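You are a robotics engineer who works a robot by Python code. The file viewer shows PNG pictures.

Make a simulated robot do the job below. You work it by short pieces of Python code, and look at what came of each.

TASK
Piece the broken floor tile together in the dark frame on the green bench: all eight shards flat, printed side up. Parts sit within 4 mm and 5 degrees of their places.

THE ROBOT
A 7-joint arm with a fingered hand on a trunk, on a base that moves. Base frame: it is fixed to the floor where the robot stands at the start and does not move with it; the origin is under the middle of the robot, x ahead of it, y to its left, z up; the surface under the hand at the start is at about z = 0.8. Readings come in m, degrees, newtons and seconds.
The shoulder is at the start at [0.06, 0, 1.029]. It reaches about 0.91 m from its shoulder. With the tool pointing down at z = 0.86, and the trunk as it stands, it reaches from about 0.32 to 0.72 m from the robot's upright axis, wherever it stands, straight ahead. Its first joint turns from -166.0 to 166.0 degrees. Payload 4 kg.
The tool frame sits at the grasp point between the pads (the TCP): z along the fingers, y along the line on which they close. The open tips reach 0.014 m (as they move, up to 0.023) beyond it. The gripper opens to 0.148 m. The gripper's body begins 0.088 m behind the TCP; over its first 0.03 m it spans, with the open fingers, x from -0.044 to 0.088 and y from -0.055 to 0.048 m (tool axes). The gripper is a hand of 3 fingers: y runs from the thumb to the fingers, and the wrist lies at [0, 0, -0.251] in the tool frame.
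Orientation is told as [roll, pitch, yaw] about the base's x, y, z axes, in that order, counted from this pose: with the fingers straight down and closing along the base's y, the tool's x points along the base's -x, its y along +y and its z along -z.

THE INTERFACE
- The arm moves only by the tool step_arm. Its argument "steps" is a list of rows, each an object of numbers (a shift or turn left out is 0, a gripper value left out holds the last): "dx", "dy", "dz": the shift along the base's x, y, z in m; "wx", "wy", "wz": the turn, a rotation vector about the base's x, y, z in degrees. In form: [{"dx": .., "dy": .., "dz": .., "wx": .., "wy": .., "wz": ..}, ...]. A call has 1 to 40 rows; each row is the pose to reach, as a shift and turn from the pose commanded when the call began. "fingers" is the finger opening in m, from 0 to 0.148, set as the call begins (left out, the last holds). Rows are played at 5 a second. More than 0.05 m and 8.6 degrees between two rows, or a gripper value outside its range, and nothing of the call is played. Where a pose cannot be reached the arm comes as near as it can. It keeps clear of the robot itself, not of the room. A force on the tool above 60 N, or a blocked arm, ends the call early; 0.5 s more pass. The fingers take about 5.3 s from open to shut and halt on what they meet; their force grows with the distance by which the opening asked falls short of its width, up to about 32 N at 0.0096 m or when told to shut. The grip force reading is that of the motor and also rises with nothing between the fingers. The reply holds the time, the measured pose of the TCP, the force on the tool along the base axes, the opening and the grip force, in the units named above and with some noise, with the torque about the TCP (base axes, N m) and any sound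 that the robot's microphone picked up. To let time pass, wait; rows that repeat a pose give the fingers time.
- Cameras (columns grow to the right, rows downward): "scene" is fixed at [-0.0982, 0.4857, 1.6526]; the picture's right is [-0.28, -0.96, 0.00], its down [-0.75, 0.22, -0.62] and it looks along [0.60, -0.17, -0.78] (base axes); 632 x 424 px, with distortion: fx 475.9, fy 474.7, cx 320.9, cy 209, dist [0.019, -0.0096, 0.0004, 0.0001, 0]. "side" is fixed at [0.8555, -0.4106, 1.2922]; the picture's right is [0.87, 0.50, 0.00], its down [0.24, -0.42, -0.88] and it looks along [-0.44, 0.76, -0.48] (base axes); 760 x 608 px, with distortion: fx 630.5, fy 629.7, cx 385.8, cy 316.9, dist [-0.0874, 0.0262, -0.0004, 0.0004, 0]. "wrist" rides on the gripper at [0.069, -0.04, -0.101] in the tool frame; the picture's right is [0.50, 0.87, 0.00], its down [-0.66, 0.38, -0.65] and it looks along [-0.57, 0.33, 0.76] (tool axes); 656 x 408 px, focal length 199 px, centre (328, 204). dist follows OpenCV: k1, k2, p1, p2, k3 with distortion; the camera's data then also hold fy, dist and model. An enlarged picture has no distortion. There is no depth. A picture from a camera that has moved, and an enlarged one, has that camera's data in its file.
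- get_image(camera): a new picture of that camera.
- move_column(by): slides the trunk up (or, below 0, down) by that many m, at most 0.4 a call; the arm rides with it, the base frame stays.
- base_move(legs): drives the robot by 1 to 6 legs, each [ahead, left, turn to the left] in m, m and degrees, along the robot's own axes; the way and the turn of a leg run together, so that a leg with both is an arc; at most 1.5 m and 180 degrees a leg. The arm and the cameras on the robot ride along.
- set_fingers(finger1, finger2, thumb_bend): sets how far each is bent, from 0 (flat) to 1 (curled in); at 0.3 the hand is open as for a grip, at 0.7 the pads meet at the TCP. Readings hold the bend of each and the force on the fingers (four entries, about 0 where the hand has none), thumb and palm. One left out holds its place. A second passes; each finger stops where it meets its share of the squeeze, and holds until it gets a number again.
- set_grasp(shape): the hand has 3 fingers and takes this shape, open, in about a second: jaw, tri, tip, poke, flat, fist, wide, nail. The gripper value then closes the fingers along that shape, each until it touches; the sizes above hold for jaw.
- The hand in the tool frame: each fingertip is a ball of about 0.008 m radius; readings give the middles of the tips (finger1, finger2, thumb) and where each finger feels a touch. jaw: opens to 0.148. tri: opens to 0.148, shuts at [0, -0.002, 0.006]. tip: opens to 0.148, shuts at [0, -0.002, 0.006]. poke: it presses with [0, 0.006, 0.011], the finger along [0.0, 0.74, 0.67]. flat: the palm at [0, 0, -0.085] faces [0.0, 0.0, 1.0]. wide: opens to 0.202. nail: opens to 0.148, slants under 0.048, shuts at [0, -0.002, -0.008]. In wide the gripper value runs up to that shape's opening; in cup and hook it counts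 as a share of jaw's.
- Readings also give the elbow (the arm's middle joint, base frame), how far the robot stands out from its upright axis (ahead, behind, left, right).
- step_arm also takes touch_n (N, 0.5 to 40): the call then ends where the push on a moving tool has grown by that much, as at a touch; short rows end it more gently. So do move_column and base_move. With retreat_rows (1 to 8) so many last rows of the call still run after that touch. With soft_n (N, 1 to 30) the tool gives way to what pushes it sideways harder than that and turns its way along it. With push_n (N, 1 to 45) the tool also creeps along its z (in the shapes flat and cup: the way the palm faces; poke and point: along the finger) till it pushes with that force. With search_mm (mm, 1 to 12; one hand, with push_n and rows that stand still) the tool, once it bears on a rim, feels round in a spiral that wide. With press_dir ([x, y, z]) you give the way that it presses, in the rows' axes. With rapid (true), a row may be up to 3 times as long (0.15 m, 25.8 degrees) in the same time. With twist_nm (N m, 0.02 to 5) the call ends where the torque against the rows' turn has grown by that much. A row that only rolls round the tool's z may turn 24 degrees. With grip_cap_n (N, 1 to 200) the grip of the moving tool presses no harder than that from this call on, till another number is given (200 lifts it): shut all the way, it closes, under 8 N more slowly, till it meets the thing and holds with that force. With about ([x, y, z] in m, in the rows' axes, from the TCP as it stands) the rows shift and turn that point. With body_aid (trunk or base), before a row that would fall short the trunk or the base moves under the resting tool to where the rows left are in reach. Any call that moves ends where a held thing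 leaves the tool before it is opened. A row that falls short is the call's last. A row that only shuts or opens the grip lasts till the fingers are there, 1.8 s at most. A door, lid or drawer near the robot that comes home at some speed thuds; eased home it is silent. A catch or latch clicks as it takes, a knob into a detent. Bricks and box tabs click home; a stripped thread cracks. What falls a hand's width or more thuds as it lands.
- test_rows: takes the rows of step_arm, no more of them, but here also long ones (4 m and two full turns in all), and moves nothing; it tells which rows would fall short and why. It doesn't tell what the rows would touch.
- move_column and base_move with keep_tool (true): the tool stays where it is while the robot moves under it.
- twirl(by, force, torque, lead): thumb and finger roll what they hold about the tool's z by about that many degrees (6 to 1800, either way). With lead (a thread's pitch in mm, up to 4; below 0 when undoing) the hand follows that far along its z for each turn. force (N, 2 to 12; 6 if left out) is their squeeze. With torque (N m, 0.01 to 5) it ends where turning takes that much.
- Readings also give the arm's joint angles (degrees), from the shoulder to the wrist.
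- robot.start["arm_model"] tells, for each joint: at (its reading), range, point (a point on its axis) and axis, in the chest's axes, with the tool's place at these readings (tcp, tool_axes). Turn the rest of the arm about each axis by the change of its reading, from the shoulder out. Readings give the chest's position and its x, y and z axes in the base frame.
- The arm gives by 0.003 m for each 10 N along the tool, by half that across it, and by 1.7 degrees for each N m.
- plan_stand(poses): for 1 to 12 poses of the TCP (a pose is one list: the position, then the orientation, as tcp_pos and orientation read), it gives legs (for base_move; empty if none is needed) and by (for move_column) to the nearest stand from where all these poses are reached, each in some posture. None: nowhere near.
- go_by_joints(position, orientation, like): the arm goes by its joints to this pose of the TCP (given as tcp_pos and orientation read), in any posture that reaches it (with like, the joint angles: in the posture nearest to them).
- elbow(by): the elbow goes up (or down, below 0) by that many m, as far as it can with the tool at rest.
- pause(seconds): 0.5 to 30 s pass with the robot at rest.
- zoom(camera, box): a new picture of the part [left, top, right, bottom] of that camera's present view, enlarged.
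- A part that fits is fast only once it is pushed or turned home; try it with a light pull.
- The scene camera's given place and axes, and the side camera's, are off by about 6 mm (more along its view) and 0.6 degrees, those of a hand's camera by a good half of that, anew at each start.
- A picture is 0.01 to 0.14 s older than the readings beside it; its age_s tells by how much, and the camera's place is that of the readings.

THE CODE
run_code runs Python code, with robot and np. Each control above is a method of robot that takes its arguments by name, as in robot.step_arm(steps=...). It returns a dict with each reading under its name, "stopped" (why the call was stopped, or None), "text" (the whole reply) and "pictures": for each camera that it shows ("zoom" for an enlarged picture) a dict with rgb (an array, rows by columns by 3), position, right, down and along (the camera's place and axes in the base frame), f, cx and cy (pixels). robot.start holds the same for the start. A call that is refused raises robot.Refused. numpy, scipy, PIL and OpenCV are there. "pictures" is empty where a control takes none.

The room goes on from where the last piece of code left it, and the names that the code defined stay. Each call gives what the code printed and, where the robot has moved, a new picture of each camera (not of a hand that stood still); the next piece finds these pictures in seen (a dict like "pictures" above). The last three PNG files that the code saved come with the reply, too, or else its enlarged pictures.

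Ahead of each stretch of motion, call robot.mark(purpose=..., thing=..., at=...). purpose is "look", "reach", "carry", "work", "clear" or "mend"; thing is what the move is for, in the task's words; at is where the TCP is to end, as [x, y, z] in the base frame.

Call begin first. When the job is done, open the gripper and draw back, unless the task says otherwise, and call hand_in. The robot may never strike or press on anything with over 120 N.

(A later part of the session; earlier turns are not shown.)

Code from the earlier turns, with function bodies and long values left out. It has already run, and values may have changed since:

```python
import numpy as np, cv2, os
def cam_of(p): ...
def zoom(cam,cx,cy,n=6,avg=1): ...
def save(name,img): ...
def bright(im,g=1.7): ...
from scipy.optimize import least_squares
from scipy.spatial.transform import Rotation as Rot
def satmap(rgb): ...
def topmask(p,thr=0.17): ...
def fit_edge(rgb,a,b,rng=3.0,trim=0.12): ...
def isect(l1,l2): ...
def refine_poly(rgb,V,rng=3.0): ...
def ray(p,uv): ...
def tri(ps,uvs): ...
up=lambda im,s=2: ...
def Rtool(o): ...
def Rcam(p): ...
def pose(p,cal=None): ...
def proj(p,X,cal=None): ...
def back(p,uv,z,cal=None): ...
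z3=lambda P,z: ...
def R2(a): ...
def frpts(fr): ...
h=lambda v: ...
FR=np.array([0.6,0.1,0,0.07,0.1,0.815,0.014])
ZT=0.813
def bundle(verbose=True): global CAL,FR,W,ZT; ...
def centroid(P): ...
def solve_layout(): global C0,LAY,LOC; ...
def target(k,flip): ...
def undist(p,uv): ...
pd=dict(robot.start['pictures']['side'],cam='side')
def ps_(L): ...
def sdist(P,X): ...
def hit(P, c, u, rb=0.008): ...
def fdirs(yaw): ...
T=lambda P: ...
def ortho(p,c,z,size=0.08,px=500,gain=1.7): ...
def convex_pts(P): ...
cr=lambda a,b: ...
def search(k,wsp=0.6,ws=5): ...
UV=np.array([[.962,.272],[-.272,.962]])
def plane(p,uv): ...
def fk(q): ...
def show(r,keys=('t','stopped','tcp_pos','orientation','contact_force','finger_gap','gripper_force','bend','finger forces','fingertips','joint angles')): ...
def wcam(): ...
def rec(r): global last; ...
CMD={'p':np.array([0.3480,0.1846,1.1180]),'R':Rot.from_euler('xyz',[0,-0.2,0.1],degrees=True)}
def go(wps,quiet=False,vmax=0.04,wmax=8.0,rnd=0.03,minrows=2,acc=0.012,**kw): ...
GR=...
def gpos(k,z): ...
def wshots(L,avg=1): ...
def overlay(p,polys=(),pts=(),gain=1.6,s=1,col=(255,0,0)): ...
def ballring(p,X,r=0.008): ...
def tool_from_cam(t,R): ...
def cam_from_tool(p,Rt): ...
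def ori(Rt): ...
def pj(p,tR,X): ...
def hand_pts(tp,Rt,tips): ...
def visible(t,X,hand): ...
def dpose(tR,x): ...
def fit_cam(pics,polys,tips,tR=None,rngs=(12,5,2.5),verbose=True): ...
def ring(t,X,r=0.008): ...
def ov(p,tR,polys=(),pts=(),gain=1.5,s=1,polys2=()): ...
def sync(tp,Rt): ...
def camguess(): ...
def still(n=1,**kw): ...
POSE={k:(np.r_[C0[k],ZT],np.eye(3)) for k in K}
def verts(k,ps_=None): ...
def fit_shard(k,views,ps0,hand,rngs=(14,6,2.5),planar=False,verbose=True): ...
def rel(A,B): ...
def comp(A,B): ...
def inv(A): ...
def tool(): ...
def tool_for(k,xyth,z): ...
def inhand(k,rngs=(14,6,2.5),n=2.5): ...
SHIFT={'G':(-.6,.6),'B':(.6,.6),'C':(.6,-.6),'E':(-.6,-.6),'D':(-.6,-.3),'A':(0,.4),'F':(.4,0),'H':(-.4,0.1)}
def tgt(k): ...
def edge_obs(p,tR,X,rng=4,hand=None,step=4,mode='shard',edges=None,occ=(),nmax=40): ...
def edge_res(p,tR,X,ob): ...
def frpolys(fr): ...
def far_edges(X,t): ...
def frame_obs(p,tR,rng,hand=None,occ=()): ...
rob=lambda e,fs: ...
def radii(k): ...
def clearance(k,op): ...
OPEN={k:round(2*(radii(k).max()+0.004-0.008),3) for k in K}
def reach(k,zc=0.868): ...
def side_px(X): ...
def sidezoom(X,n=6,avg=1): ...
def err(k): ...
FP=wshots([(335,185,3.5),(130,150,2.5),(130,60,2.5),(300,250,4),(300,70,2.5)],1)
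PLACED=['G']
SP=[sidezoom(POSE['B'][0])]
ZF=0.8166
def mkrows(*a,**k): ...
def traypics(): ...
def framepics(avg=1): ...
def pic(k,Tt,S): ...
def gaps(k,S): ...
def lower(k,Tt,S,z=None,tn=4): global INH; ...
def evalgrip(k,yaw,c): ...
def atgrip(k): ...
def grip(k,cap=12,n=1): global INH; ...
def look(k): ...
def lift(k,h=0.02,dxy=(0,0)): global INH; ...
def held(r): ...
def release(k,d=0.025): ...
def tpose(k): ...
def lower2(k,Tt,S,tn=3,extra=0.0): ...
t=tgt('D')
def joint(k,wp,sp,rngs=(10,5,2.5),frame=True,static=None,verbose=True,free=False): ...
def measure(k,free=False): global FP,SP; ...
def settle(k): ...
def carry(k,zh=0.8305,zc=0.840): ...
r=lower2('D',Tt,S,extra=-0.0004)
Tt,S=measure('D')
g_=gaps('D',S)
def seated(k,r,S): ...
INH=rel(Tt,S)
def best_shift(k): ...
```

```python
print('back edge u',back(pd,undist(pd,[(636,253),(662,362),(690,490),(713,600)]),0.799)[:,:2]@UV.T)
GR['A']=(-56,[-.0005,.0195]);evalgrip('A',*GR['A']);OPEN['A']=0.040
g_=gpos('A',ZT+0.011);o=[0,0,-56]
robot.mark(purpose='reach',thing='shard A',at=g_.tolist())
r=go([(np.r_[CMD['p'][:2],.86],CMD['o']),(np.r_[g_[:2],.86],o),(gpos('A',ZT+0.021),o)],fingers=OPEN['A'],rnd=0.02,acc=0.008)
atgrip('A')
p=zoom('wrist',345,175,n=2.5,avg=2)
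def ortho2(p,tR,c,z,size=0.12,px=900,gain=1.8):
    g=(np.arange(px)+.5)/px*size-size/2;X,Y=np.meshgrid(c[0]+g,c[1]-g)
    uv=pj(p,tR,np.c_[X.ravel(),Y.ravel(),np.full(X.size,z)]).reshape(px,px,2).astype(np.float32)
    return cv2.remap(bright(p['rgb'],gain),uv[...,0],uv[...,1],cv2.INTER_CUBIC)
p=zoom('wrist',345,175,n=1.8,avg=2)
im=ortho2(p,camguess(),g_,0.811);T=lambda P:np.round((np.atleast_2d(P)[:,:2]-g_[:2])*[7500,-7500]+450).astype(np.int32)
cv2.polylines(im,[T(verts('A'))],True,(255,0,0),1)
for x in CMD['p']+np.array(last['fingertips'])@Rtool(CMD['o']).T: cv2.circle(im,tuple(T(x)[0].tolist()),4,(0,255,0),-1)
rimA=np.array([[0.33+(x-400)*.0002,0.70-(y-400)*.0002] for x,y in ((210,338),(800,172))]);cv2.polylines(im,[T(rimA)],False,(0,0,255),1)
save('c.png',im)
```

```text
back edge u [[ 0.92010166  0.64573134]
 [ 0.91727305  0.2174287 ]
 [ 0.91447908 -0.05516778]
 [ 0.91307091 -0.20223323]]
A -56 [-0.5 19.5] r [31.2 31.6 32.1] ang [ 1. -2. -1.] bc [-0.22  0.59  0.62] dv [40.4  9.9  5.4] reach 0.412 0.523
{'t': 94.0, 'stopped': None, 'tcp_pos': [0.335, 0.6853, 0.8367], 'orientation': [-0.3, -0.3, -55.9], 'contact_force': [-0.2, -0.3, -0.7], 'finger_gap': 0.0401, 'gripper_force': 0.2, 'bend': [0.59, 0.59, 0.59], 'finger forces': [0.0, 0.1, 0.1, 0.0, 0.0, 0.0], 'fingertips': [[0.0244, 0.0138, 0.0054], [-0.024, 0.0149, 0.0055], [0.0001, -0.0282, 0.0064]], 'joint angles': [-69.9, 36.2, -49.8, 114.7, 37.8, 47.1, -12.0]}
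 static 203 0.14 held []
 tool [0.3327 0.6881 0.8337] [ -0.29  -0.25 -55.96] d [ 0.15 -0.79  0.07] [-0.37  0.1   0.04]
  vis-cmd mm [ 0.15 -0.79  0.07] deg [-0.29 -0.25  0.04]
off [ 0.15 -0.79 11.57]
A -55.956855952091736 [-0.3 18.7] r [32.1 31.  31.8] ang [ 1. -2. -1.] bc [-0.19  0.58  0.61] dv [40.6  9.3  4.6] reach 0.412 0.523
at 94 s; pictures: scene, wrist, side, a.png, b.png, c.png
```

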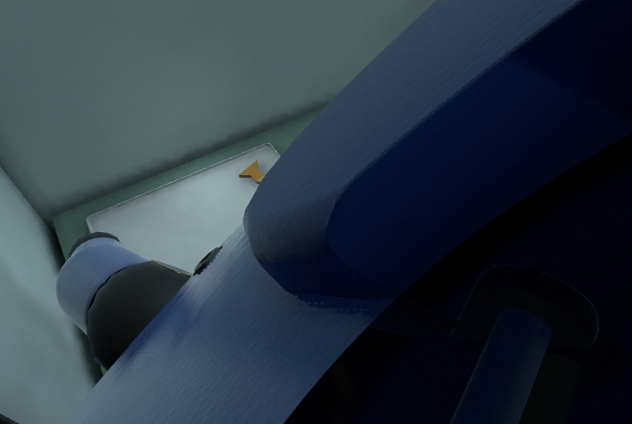

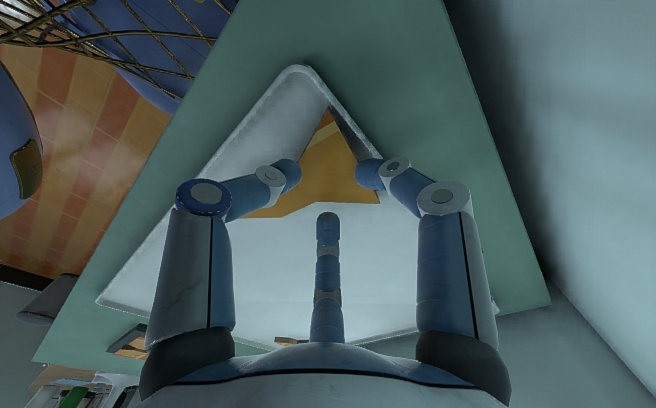

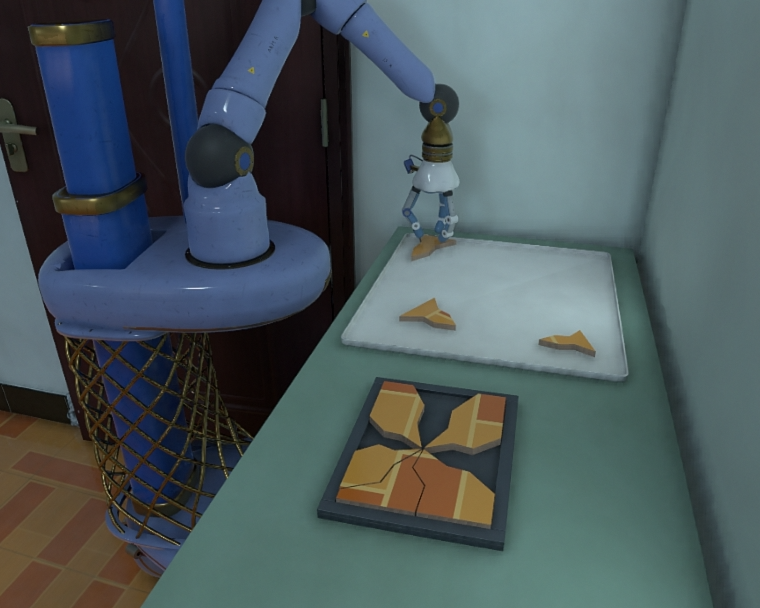

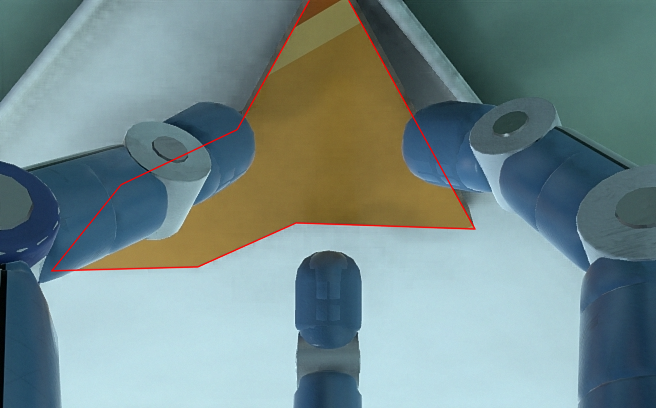

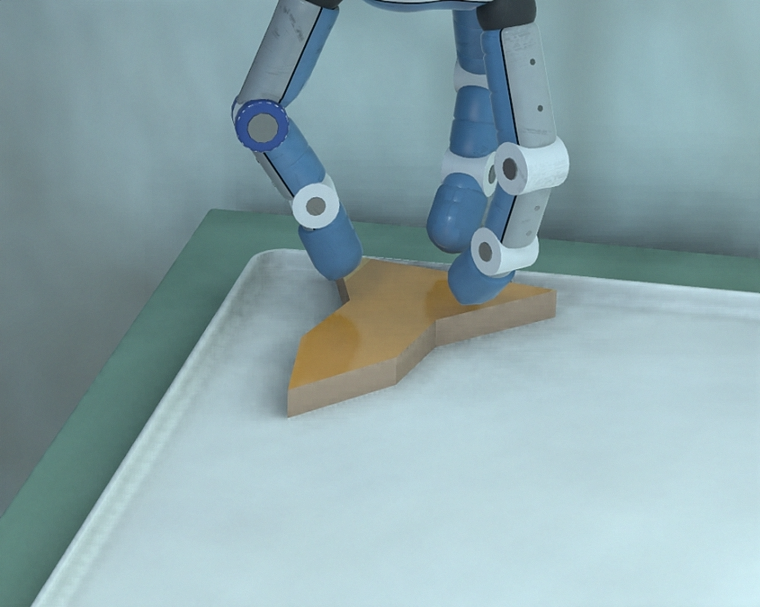

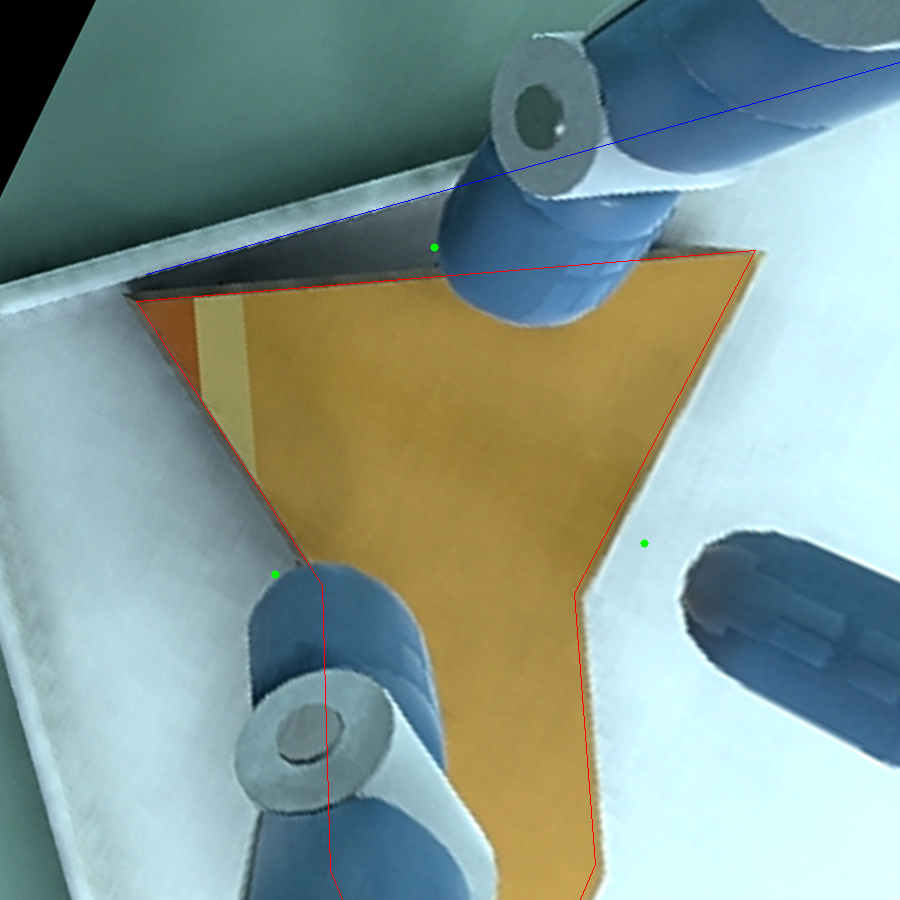

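```python
r=go([(gpos('A',ZT+0.0100),[0,0,-56])],vmax=0.005,acc=0.004,touch_n=5)
if r['stopped'] is None:
    r=grip('A',n=2)
    if held(r): r=lift('A',dxy=(0.001,-0.004))
print(held(r));look('A')
```

```text
{'t': 95.1, 'stopped': None, 'tcp_pos': [0.3334, 0.6869, 0.8254], 'orientation': [0.1, 0.1, -55.9], 'contact_force': [-0.5, 1.2, 1.2], 'finger_gap': 0.0401, 'gripper_force': 0.0, 'bend': [0.59, 0.59, 0.59], 'finger forces': [0.7, 0.0, 0.0, 0.1, 0.8, 0.0], 'fingertips': [[0.0244, 0.0138, 0.0054], [-0.024, 0.0149, 0.0055], [0.0001, -0.0282, 0.0064]], 'joint angles': [-68.9, 36.8, -48.3, 115.5, 39.3, 45.2, -13.2]}
{'t': 96.4, 'stopped': None, 'tcp_pos': [0.3326, 0.686, 0.825], 'orientation': [0.1, 0.2, -55.9], 'contact_force': [0.6, 1.1, 4.2], 'finger_gap': 0.0365, 'gripper_force': 10.1, 'bend': [0.61, 0.62, 0.6], 'finger forces': [7.4, 6.4, 0.0, 0.0, 5.4, 0.0], 'fingertips': [[0.0205, 0.0118, 0.0048], [-0.0208, 0.0099, 0.005], [0.0008, -0.0242, 0.0046]], 'joint angles': [-68.9, 36.8, -48.4, 115.4, 39.3, 45.3, -13.2]}
[[0.0193, 0.0127, 0.0143], [-0.0182, 0.0141, 0.0143], [-0.0033, -0.0258, 0.0125]] [0.33, 0.42, 2.54]
  A n 103 q75 0.11 pos [0.3328 0.6689 0.8108] rpy [-0.24 -0.07  0.01]
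  in hand [-16.7  -10.96  11.83]
{'t': 97.8, 'stopped': None, 'tcp_pos': [0.3335, 0.6826, 0.8443], 'orientation': [0.1, 0.1, -55.9], 'contact_force': [0.7, 0.2, -1.0], 'finger_gap': 0.036, 'gripper_force': 11.9, 'bend': [0.61, 0.62, 0.6], 'finger forces': [9.5, 8.7, 0.0, 0.0, 8.2, 0.0], 'fingertips': [[0.0205, 0.0118, 0.0048], [-0.0208, 0.0099, 0.005], [0.0008, -0.0242, 0.0046]], 'joint angles': [-70.2, 34.3, -50.4, 115.5, 36.6, 47.1, -11.7]}
[[0.0196, 0.014, 0.0147], [-0.017, 0.0143, 0.0137], [-0.0019, -0.0241, 0.0141]]
  A n 98 q75 0.11 pos [0.3336 0.6648 0.8306] rpy [-0.18 -0.09  0.34]
  in hand [-16.68 -11.09  12.02]
True
at 98 s; pictures: scene, wrist, side, a.png, b.png
```

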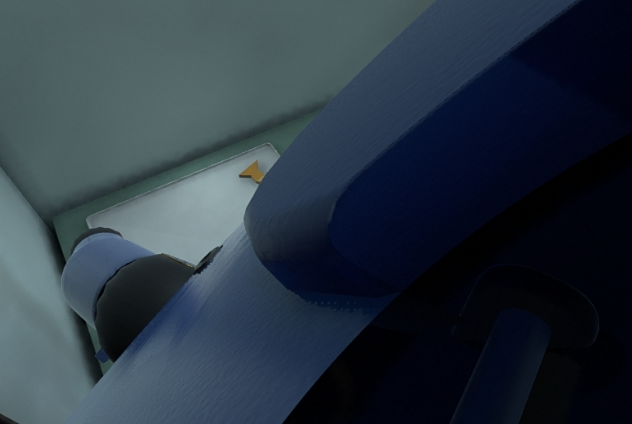

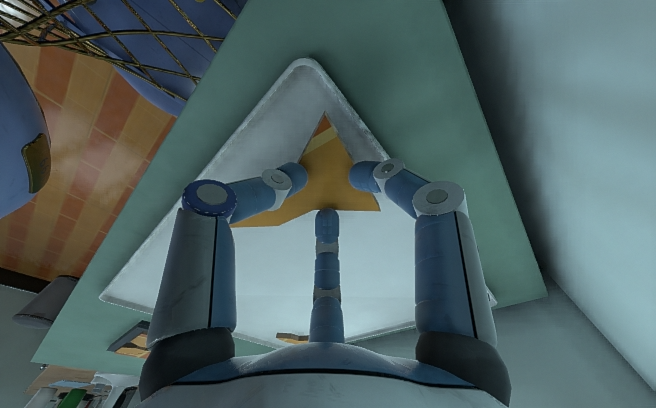

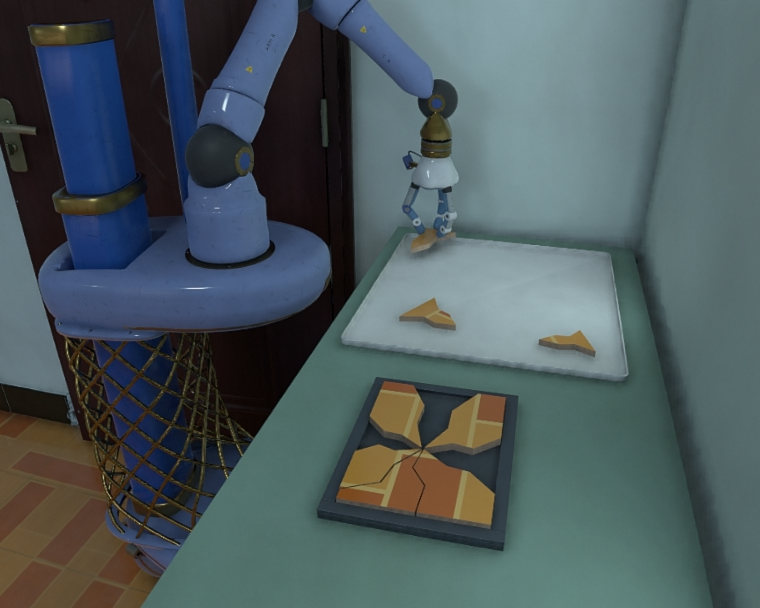

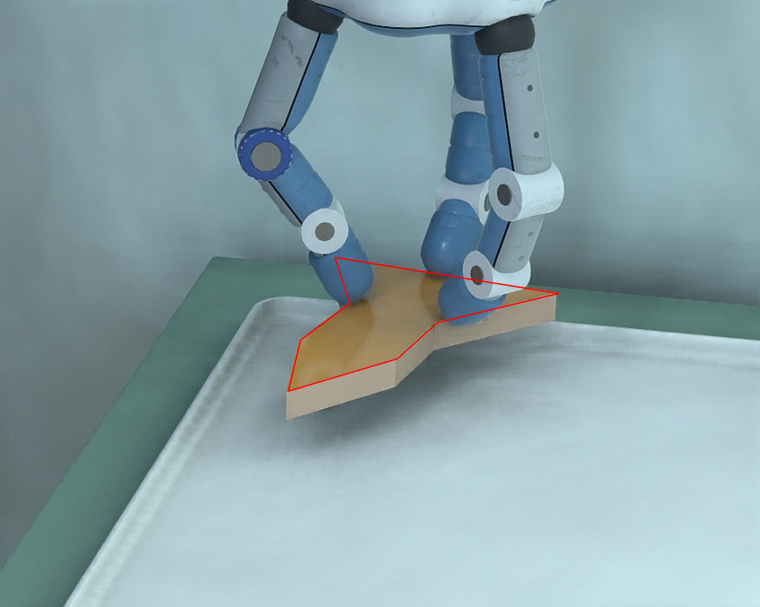

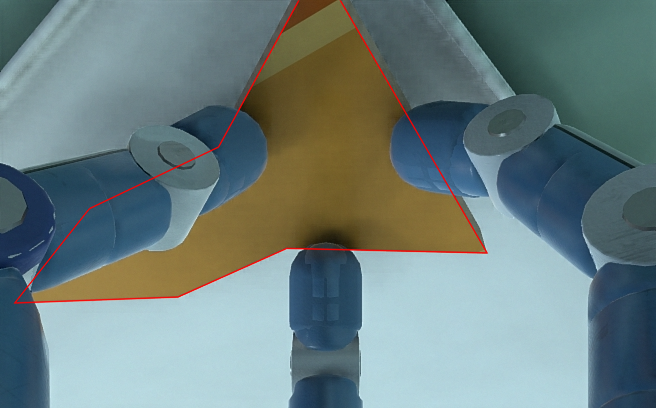

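```python
r=carry('A',0.831)
Tt,S=measure('A');pic('A',Tt,S);print(gaps('A',S))
```

```text
{'t': 103.2, 'stopped': None, 'tcp_pos': [0.5895, 0.1909, 0.8464], 'orientation': [0.4, 0.3, -44.1], 'contact_force': [0.2, 0.0, -1.1], 'finger_gap': 0.036, 'gripper_force': 12.0, 'bend': [0.61, 0.62, 0.6], 'finger forces': [9.2, 8.5, 0.1, 0.1, 8.0, 0.1], 'fingertips': [[0.0205, 0.0118, 0.0048], [-0.0208, 0.0099, 0.005], [0.0008, -0.0242, 0.0046]], 'joint angles': [14.0, 48.1, -43.6, 87.2, 36.9, 60.0, -89.2]}
[[0.0187, 0.0146, 0.0148], [-0.0167, 0.0147, 0.0135], [-0.0013, -0.0248, 0.0146]]
 static 797 0.29 held [(49, 0.17), (12, 0.18), (17, 0.3), (32, 0.14), (113, 0.22)]
 tool [0.5897 0.191  0.8434] [  0.41   0.31 -44.14] d [-0.18 -0.77  0.3 ] [ 0.35 -0.19  0.21]
 shard [0.5938 0.1716 0.8317] [ 0.31 -0.21 12.19] inhand [-16.52 -11.18  11.53] err mm (frame axes) [-0.41 -0.54] deg 0.2
{'G': 0.33, 'B': 1.08, 'C': 2.73, 'E': 2.93, 'D': 1.97, 'rim': [39.08, 1.36]}
at 103 s; pictures: scene, wrist, side, a.png, b.png
```

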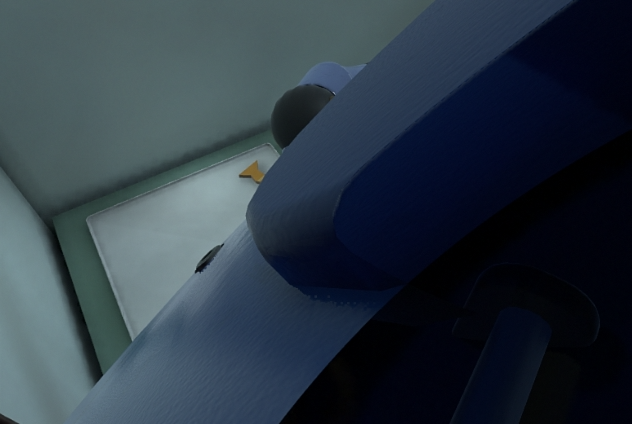

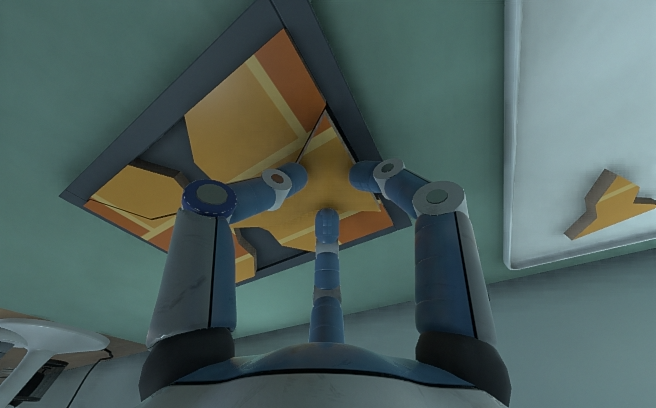

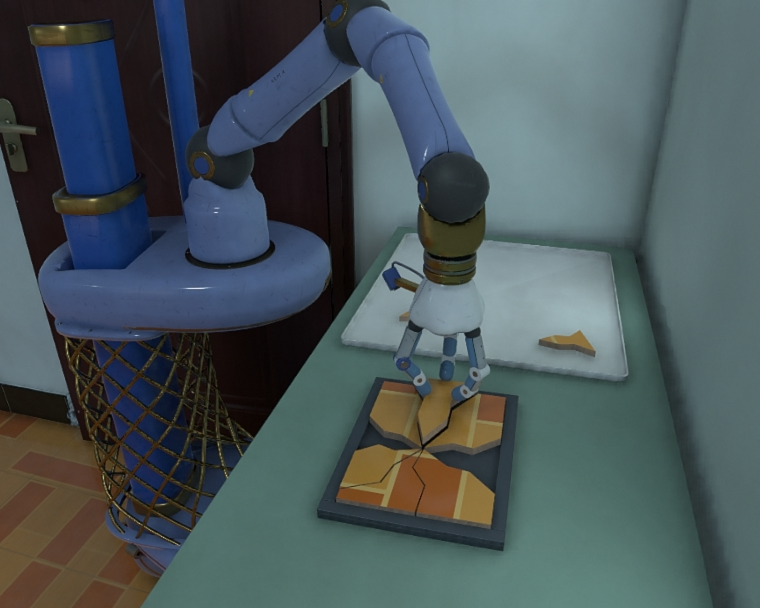

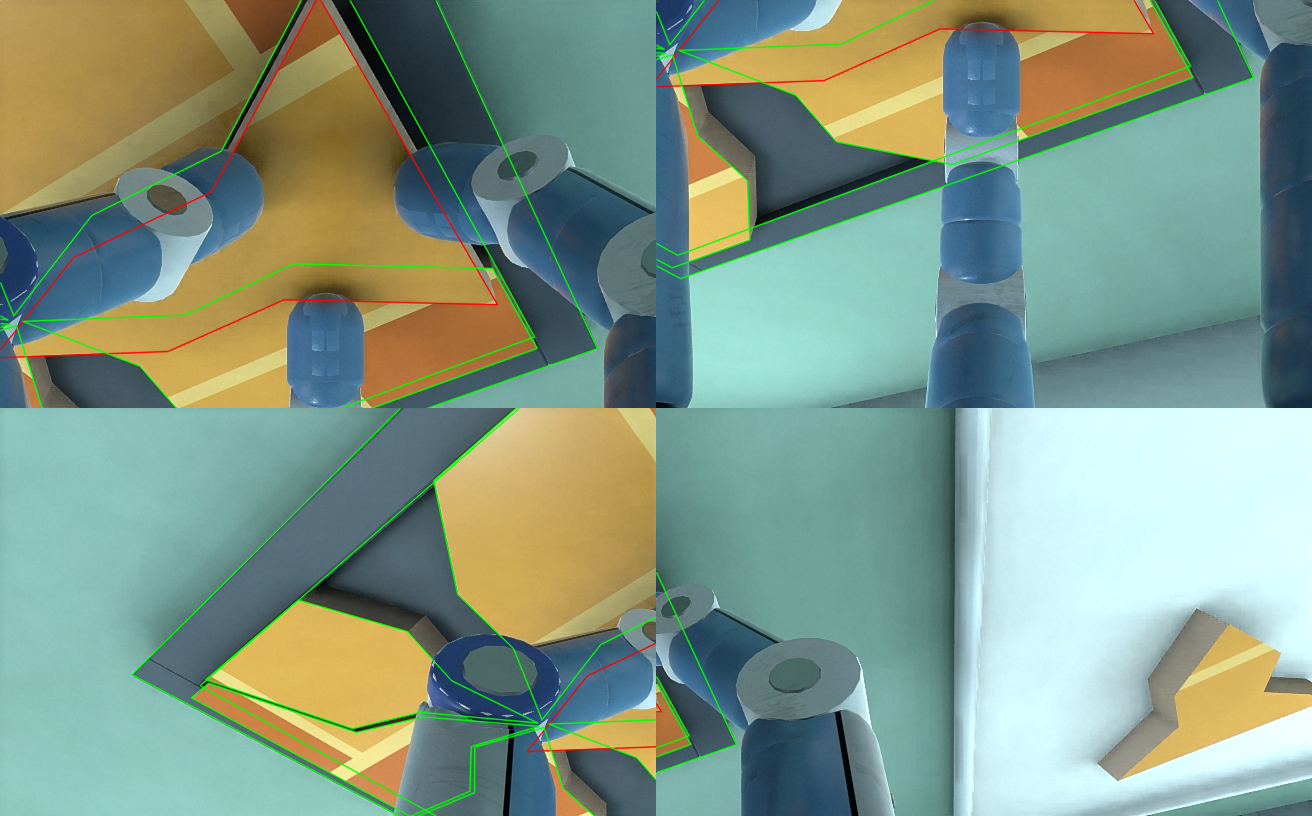

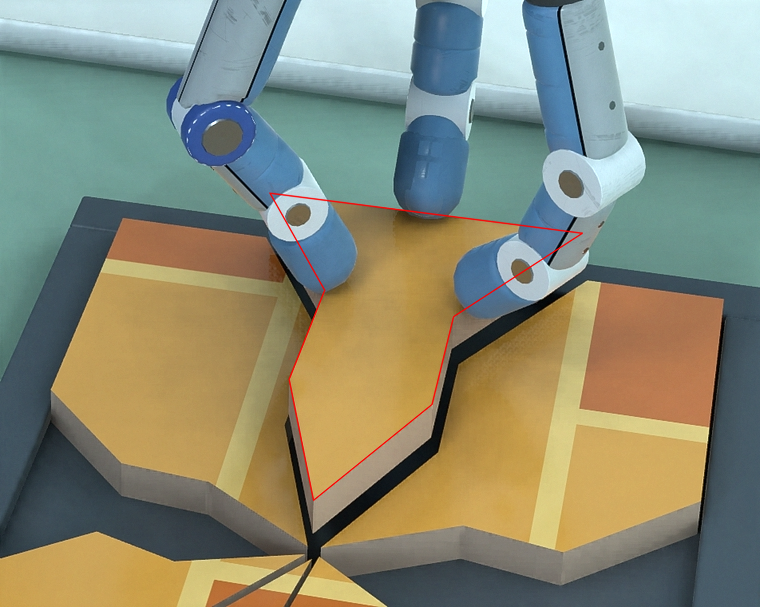

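```python
def seated(k,r,S):
    g_=gaps(k,S);e=Rot.from_matrix(S[1]).as_euler('xyz',degrees=True)
    return r['stopped'] is None and S[0][2]<ZF+0.0042 and np.abs(e[:2]).max()<0.8 and min(g_['rim'])>-0.1
r=lower2('A',Tt,S,extra=-0.0003);print(r.get('touch'))
Tt,S=measure('A');pic('A',Tt,S);print(gaps('A',S))
if seated('A',r,S):
    sync(*Tt);INH=rel(Tt,S);ok=settle('A')
```

```text
vis-cmd mm [-0.18 -0.77  0.3 ] deg [0.39 0.11 0.21]
{'t': 104.6, 'stopped': None, 'tcp_pos': [0.5906, 0.1911, 0.8322], 'orientation': [-0.1, 0.1, -44.1], 'contact_force': [-0.5, 0.1, -1.0], 'finger_gap': 0.036, 'gripper_force': 12.0, 'bend': [0.61, 0.62, 0.6], 'finger forces': [9.2, 8.5, 0.1, 0.1, 7.8, 0.0], 'fingertips': [[0.0205, 0.0118, 0.0048], [-0.0208, 0.0099, 0.005], [0.0008, -0.0242, 0.0046]], 'joint angles': [14.1, 49.3, -42.9, 87.5, 37.3, 58.3, -89.2]}
[[0.0191, 0.0131, 0.0138], [-0.0171, 0.0132, 0.0139], [-0.0003, -0.0257, 0.0136]]
 static 715 0.29 held [(41, 0.17), (5, 0.14), (32, 0.18), (121, 0.23)]
 tool [0.5905 0.192  0.8301] [-3.000e-02  1.000e-01 -4.416e+01] d [ 0.4   0.19 -0.26] [-0.11  0.02  0.18]
 shard [0.5945 0.1724 0.8185] [-0.11 -0.05 12.2 ] inhand [-16.51 -11.2   11.53] err mm (frame axes) [0.46 0.05] deg 0.21
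{'G': 1.38, 'B': 0.56, 'C': 2.63, 'E': 3.46, 'D': 2.94, 'rim': [38.22, 0.75]}
  vis-cmd mm [ 0.4   0.19 -0.26] deg [-0.09 -0.06  0.18]
{'t': 105.8, 'stopped': None, 'tcp_pos': [0.5908, 0.1921, 0.833], 'orientation': [-0.1, 0.0, -44.1], 'contact_force': [0.2, -0.3, 1.0], 'finger_gap': 0.0393, 'gripper_force': 0.3, 'bend': [0.58, 0.59, 0.57], 'finger forces': [0.0, 1.0, 0.0, 0.0, 0.0, 0.0], 'fingertips': [[0.0262, 0.0153, 0.0053], [-0.0252, 0.0132, 0.0058], [-0.0002, -0.0327, 0.0066]], 'joint angles': [14.0, 49.2, -43.0, 87.5, 37.3, 58.3, -89.1]}
 static 922 0.26 held [(136, 0.26), (9, 0.53), (79, 0.26), (43, 0.09), (144, 0.3)]
 tool [0.5906 0.1919 0.8307] [ 2.000e-02 -3.000e-02 -4.416e+01] d [ 0.13 -0.06  0.56] [-0.06 -0.13  0.  ]
 shard [0.5941 0.1718 0.8167] [ 0.1   0.07 12.38] inhand [-16.51 -11.96  13.97] err mm (frame axes) [-0.07 -0.44] deg 0.39
  vis-cmd mm [ 0.13 -0.06  0.56] deg [ 0.05 -0.13  0.  ]
A flat ([-0.82, -0.46], np.float64(0.39)) {'G': 0.57, 'B': 0.59, 'C': 2.37, 'E': 2.94, 'D': 2.36, 'rim': [38.89, 1.11]}
at 106 s; pictures: scene, wrist, side, a.png, b.png
```

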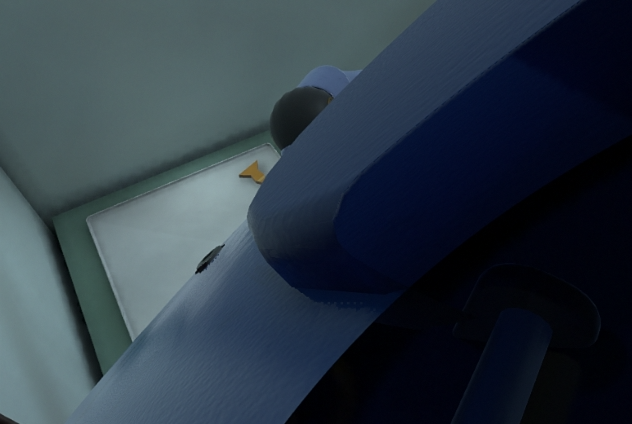

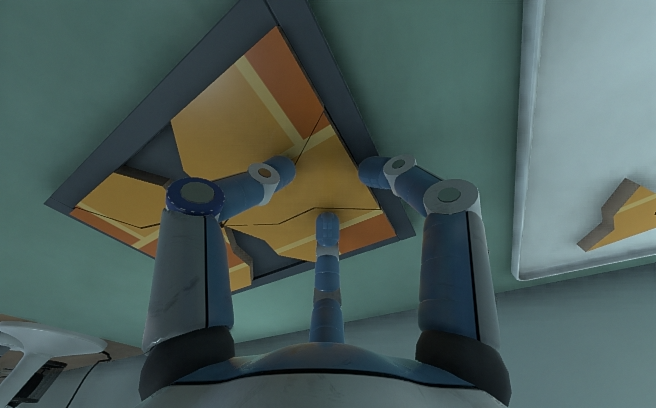

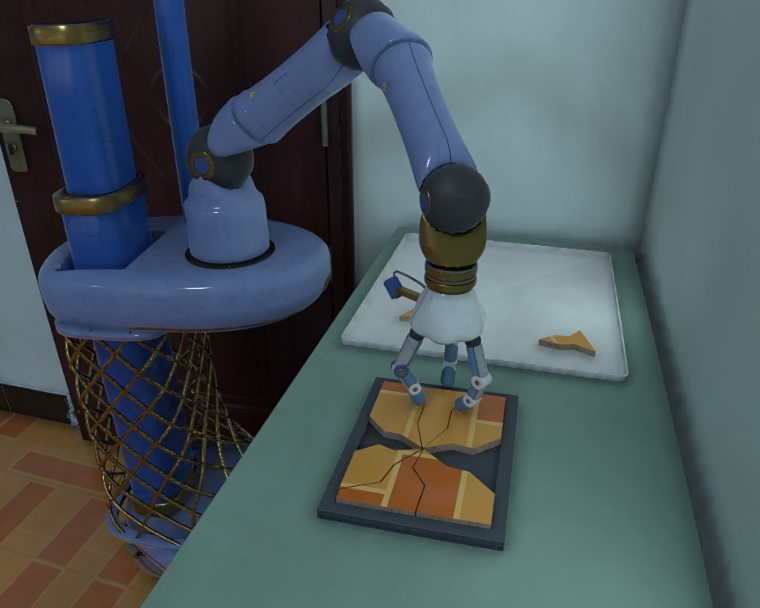

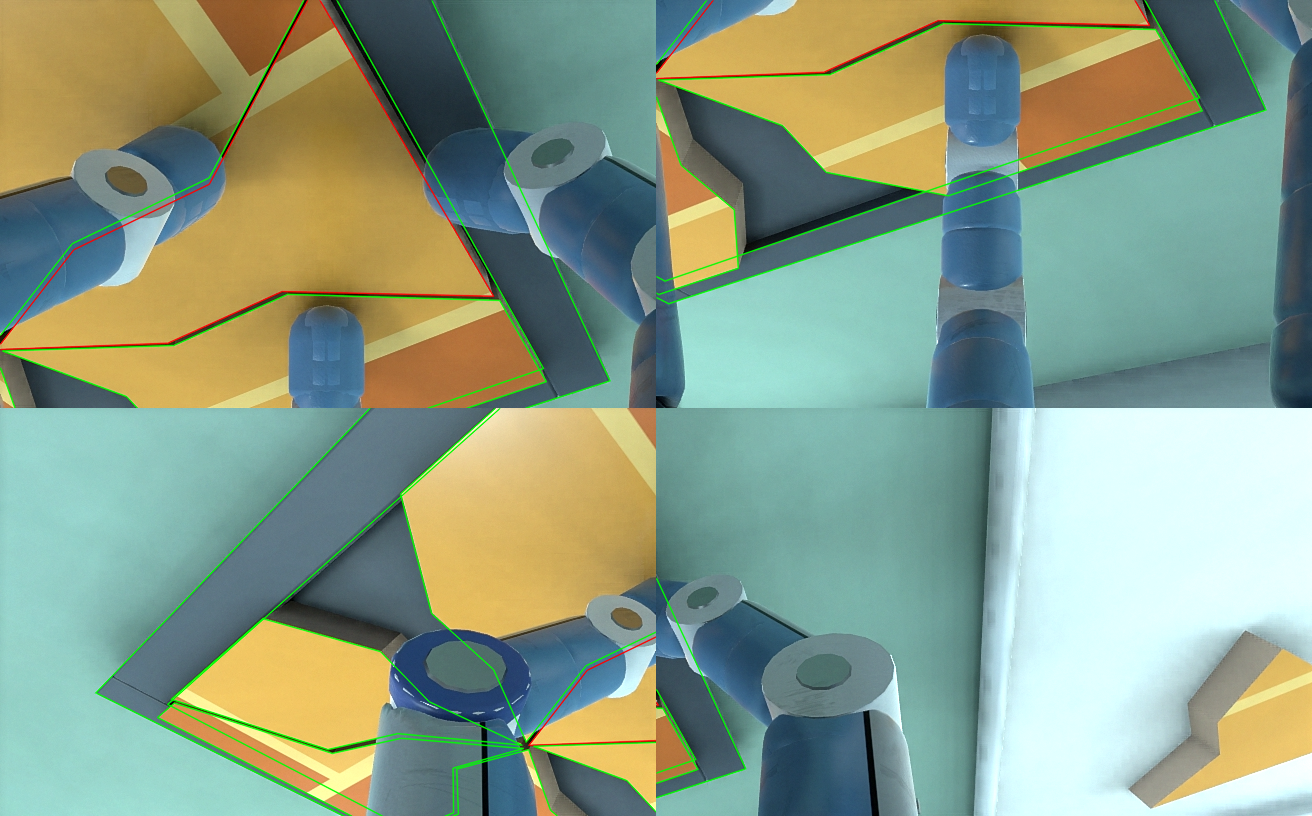

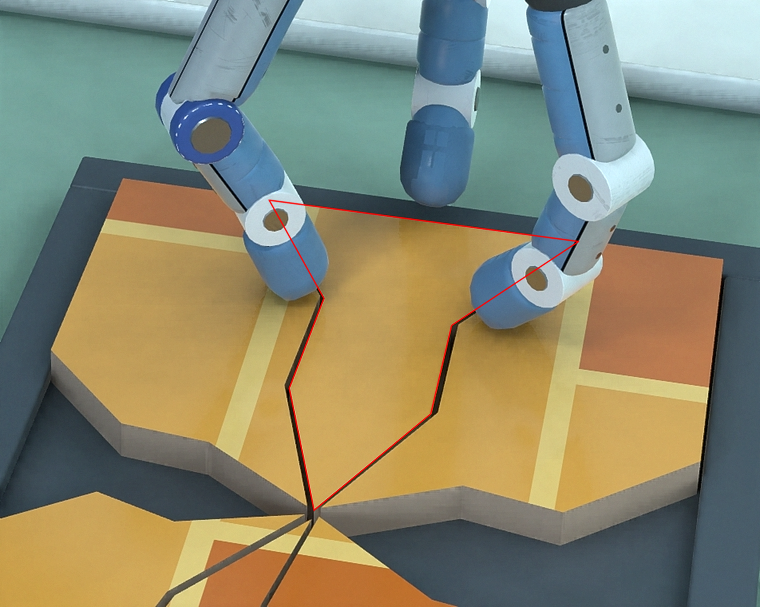

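```python
GR['F']=(-103,[-.0158,.005]);OPEN['F']=0.056;HG=0.010
r=reach('F',0.86);atgrip('F')
def survey(update=False,avg=2):
    for k in PLACED:
        q=sidezoom(POSE[k][0],n=5.5,avg=avg);old=POSE[k];e0=err(k)
        s0=(np.r_[old[0][:2],ZF+0.00005],Rot.from_euler('z',Rot.from_matrix(old[1]).as_euler('xyz')[2]).as_matrix())
        POSE[k]=fit_shard(k,[(q,pose(q))],s0,hand_pts(*tool(),last['fingertips']),rngs=(6,3,2.5),planar=True,verbose=False);print(k,e0,'->',err(k))
        if not update: POSE[k]=old
survey()
off=CMD['p']-gpos('F',ZT+HG)
if np.linalg.norm(off[:2])<0.002 and abs(off[2])<0.001:
    r=grip('F',n=3)
    if held(r): r=lift('F')
    print(held(r));look('F')
    p1,o1=tool_for('F',tgt('F'),0.84);print(o1,robot.test_rows(steps=mkrows([(p1,o1)])[0])['text'])
```

```text
{'t': 108.9, 'stopped': None, 'tcp_pos': [0.4529, 0.4081, 0.8244], 'orientation': [0.0, 0.3, -103.2], 'contact_force': [0.7, -0.6, -0.7], 'finger_gap': 0.0567, 'gripper_force': 0.1, 'bend': [0.55, 0.55, 0.55], 'finger forces': [0.0, 0.1, 0.1, 0.0, 0.0, 0.1], 'fingertips': [[0.0308, 0.0174, 0.006], [-0.0309, 0.0178, 0.006], [-0.0005, -0.0359, 0.0062]], 'joint angles': [-35.1, 38.1, -61.2, 125.3, 49.2, 45.9, -21.7]}
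 static 395 0.12 held []
 tool [0.4533 0.4102 0.822 ] [-1.0000e-02  1.6000e-01 -1.0327e+02] d [ 0.18  1.87 -0.64] [ 0.16 -0.03 -0.27]
  vis-cmd mm [ 0.18  1.87 -0.64] deg [-0.01  0.16 -0.27]
off [ 0.18  1.87 -0.64]
F -103.27092179857036 [-15.6   6.9] r [32.1 35.6 20.9] ang [-12.  12.   1.] bc [ 0.54  0.61 -0.15] dv [ 6.2  4.5 33.7] reach 0.365 0.641
G ([-1.26, 0.23], np.float64(0.08)) -> ([-1.2, 0.25], np.float64(0.09))
B ([0.02, 0.65], np.float64(0.04)) -> ([0.2, 0.8], np.float64(0.09))
C ([1.05, -0.86], np.float64(-0.04)) -> ([1.07, -0.92], np.float64(-0.11))
E ([0.29, -1.08], np.float64(-0.42)) -> ([0.28, -1.16], np.float64(-0.37))
D ([-0.88, -0.57], np.float64(-0.36)) -> ([-0.89, -0.67], np.float64(-0.28))
A ([-0.82, -0.46], np.float64(0.39)) -> ([-0.74, -0.29], np.float64(0.31))
{'t': 111.2, 'stopped': None, 'tcp_pos': [0.4545, 0.4086, 0.8253], 'orientation': [0.2, 0.3, -103.2], 'contact_force': [1.6, 0.6, 3.9], 'finger_gap': 0.0313, 'gripper_force': 10.6, 'bend': [0.6, 0.61, 0.64], 'finger forces': [7.4, 7.8, 0.0, 0.0, 4.5, 0.0], 'fingertips': [[0.0231, 0.0117, 0.0044], [-0.0225, 0.0119, 0.0051], [0.0002, -0.015, 0.0037]], 'joint angles': [-35.3, 37.9, -61.4, 125.3, 49.1, 45.8, -21.6]}
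[[0.0227, 0.0094, 0.0131], [-0.0223, 0.009, 0.0125], [-0.0006, -0.0156, 0.0132]] [0.62, -0.18, 1.71]
  F n 93 q75 0.08 pos [0.4667 0.4057 0.8107] rpy [-0.02  0.04 -0.82]
  in hand [-1.28 14.1  11.3 ]
{'t': 112.7, 'stopped': None, 'tcp_pos': [0.4528, 0.4075, 0.8449], 'orientation': [0.0, 0.4, -103.2], 'contact_force': [-0.1, 1.1, -1.8], 'finger_gap': 0.03, 'gripper_force': 12.6, 'bend': [0.61, 0.61, 0.64], 'finger forces': [8.2, 8.7, 0.1, 0.1, 7.9, 0.1], 'fingertips': [[0.0231, 0.0117, 0.0044], [-0.0225, 0.0119, 0.0051], [0.0002, -0.0165, 0.0043]], 'joint angles': [-37.6, 35.8, -64.4, 124.8, 45.7, 48.0, -19.2]}
[[0.0242, 0.0072, 0.0146], [-0.0222, 0.0081, 0.0145], [0.0019, -0.0165, 0.0141]]
  F n 91 q75 0.07 pos [0.4662 0.406  0.8297] rpy [-0.13  1.02 -0.25]
  in hand [-1.1  13.52 12.3 ]
True
[   0.95232349    0.51541928 -253.82579987] every row is in reach
fingertips at the last pose, as now bent (base frame): [[0.675, 0.082, 0.85], [0.662, 0.125, 0.85], [0.695, 0.112, 0.85]]
at 113 s; pictures: scene, wrist, side, a.png, b.png
```

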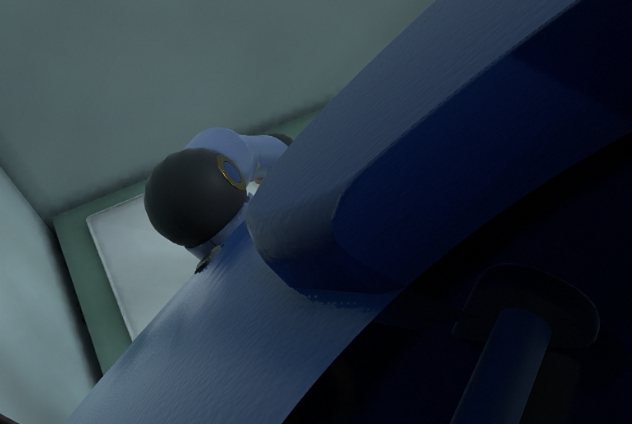

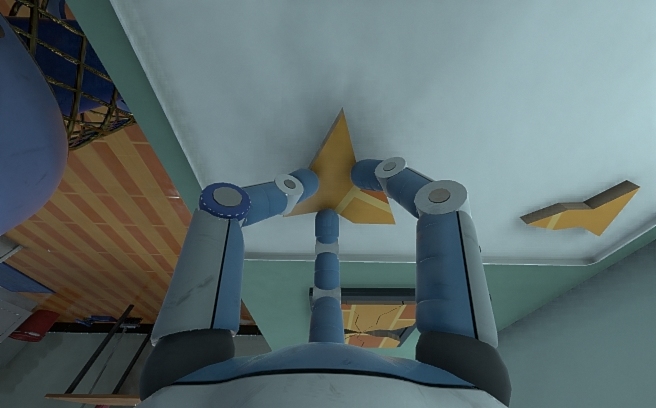

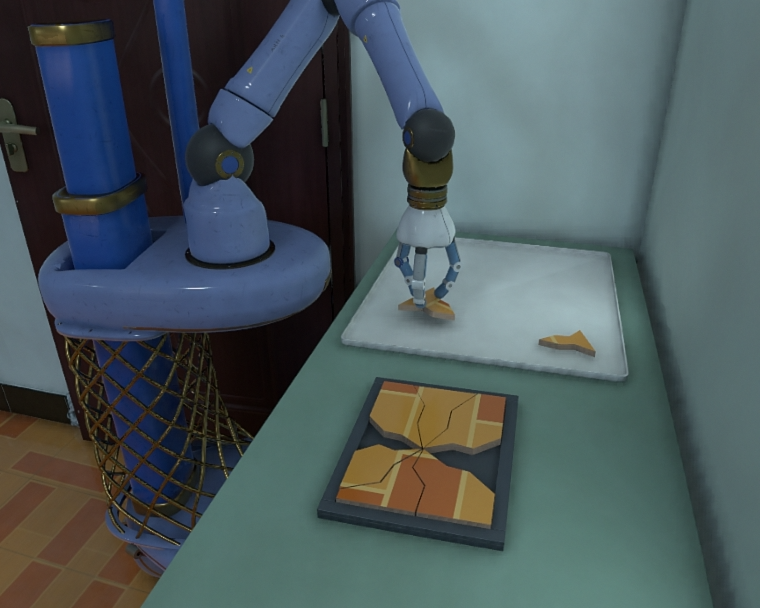

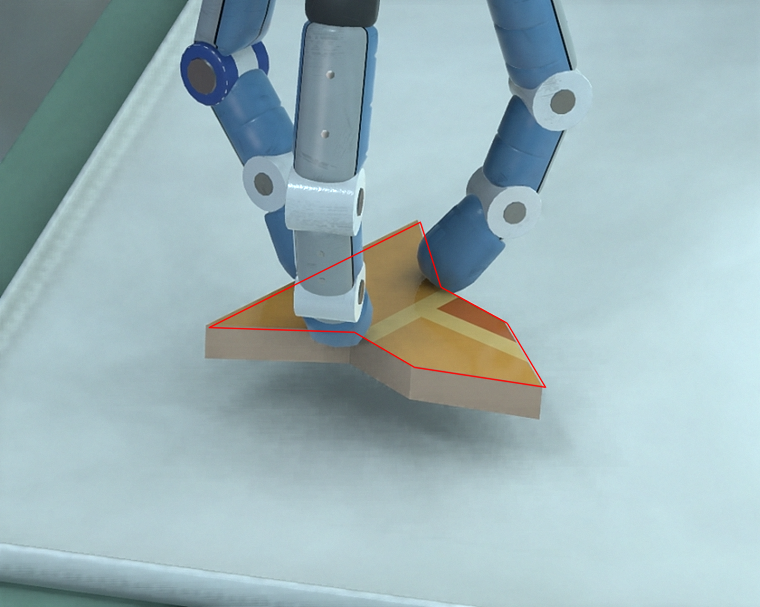

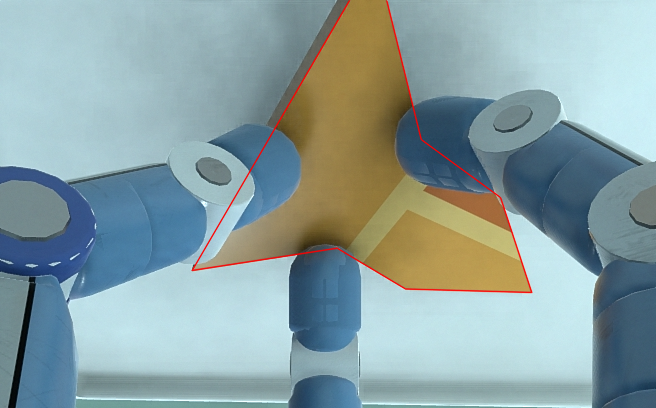

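```python
survey(update=True);best_shift('F');best_shift('H')
r=carry('F',0.831)
Tt,S=measure('F');INH=rel(Tt,S);Tt,S=joint('F',FP,SP);pic('F',Tt,S);print(gaps('F',S))
```

```text
G ([-1.26, 0.23], np.float64(0.08)) -> ([-1.2, 0.25], np.float64(0.1))
B ([0.02, 0.65], np.float64(0.04)) -> ([0.2, 0.8], np.float64(0.09))
C ([1.05, -0.86], np.float64(-0.04)) -> ([1.07, -0.92], np.float64(-0.11))
E ([0.29, -1.08], np.float64(-0.42)) -> ([0.28, -1.16], np.float64(-0.37))
D ([-0.88, -0.57], np.float64(-0.36)) -> ([-0.89, -0.67], np.float64(-0.28))
A ([-0.82, -0.46], np.float64(0.39)) -> ([-0.74, -0.29], np.float64(0.31))
F (np.float64(0.35), np.float64(0.37)) {'G': 3.19, 'B': 1.1, 'C': 1.11, 'E': 3.11, 'D': 3.36, 'A': 1.41, 'rim': [1.01, 45.92]}
H (np.float64(-0.63), np.float64(-0.5)) {'G': 0.74, 'B': 3.44, 'C': 3.29, 'E': 2.82, 'D': 0.74, 'A': 1.64, 'rim': [0.66, 77.14]}
{'t': 118.6, 'stopped': None, 'tcp_pos': [0.6806, 0.1066, 0.8445], 'orientation': [0.8, 0.7, 106.3], 'contact_force': [-0.1, 0.2, -0.4], 'finger_gap': 0.03, 'gripper_force': 11.8, 'bend': [0.61, 0.61, 0.64], 'finger forces': [7.9, 8.7, 0.1, 0.0, 7.4, 0.1], 'fingertips': [[0.0231, 0.0117, 0.0044], [-0.0225, 0.0119, 0.0051], [0.0002, -0.0165, 0.0043]], 'joint angles': [26.5, 77.0, -72.0, 42.0, 66.9, 87.9, 121.6]}
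[[0.0231, 0.0066, 0.0137], [-0.0228, 0.0075, 0.0138], [0.0026, -0.0167, 0.0127]]
 static 986 0.31 held [(41, 0.14), (14, 0.44), (22, 0.17), (10, 0.09), (82, 0.26)]
 tool [0.6821 0.1069 0.843 ] [  0.78   0.67 106.18] d [ 0.81 -1.71 -0.11] [-0.1  -0.21  0.01]
 shard [0.669  0.1037 0.8314] [   0.25    0.44 -150.87] inhand [-0.76 13.36 11.74] err mm (frame axes) [ 0.49 -2.23] deg -0.06
 static 983 0.31 held [(41, 0.12), (14, 0.4), (22, 0.14), (10, 0.11), (80, 0.18)]
 tool [0.6821 0.1068 0.8429] [  0.78   0.66 106.18] d [ 0.8  -1.72 -0.13] [-0.09 -0.21  0.01]
 shard [0.669  0.1036 0.8316] [ 1.1000e-01  6.4000e-01 -1.5091e+02] inhand [-0.68 13.31 11.56] err mm (frame axes) [ 0.52 -2.32] deg -0.1
{'G': 4.79, 'B': 3.22, 'C': -0.27, 'E': 2.02, 'D': 3.43, 'A': 3.22, 'rim': [0.42, 43.54]}
at 119 s; pictures: scene, wrist, side, a.png, b.png
```

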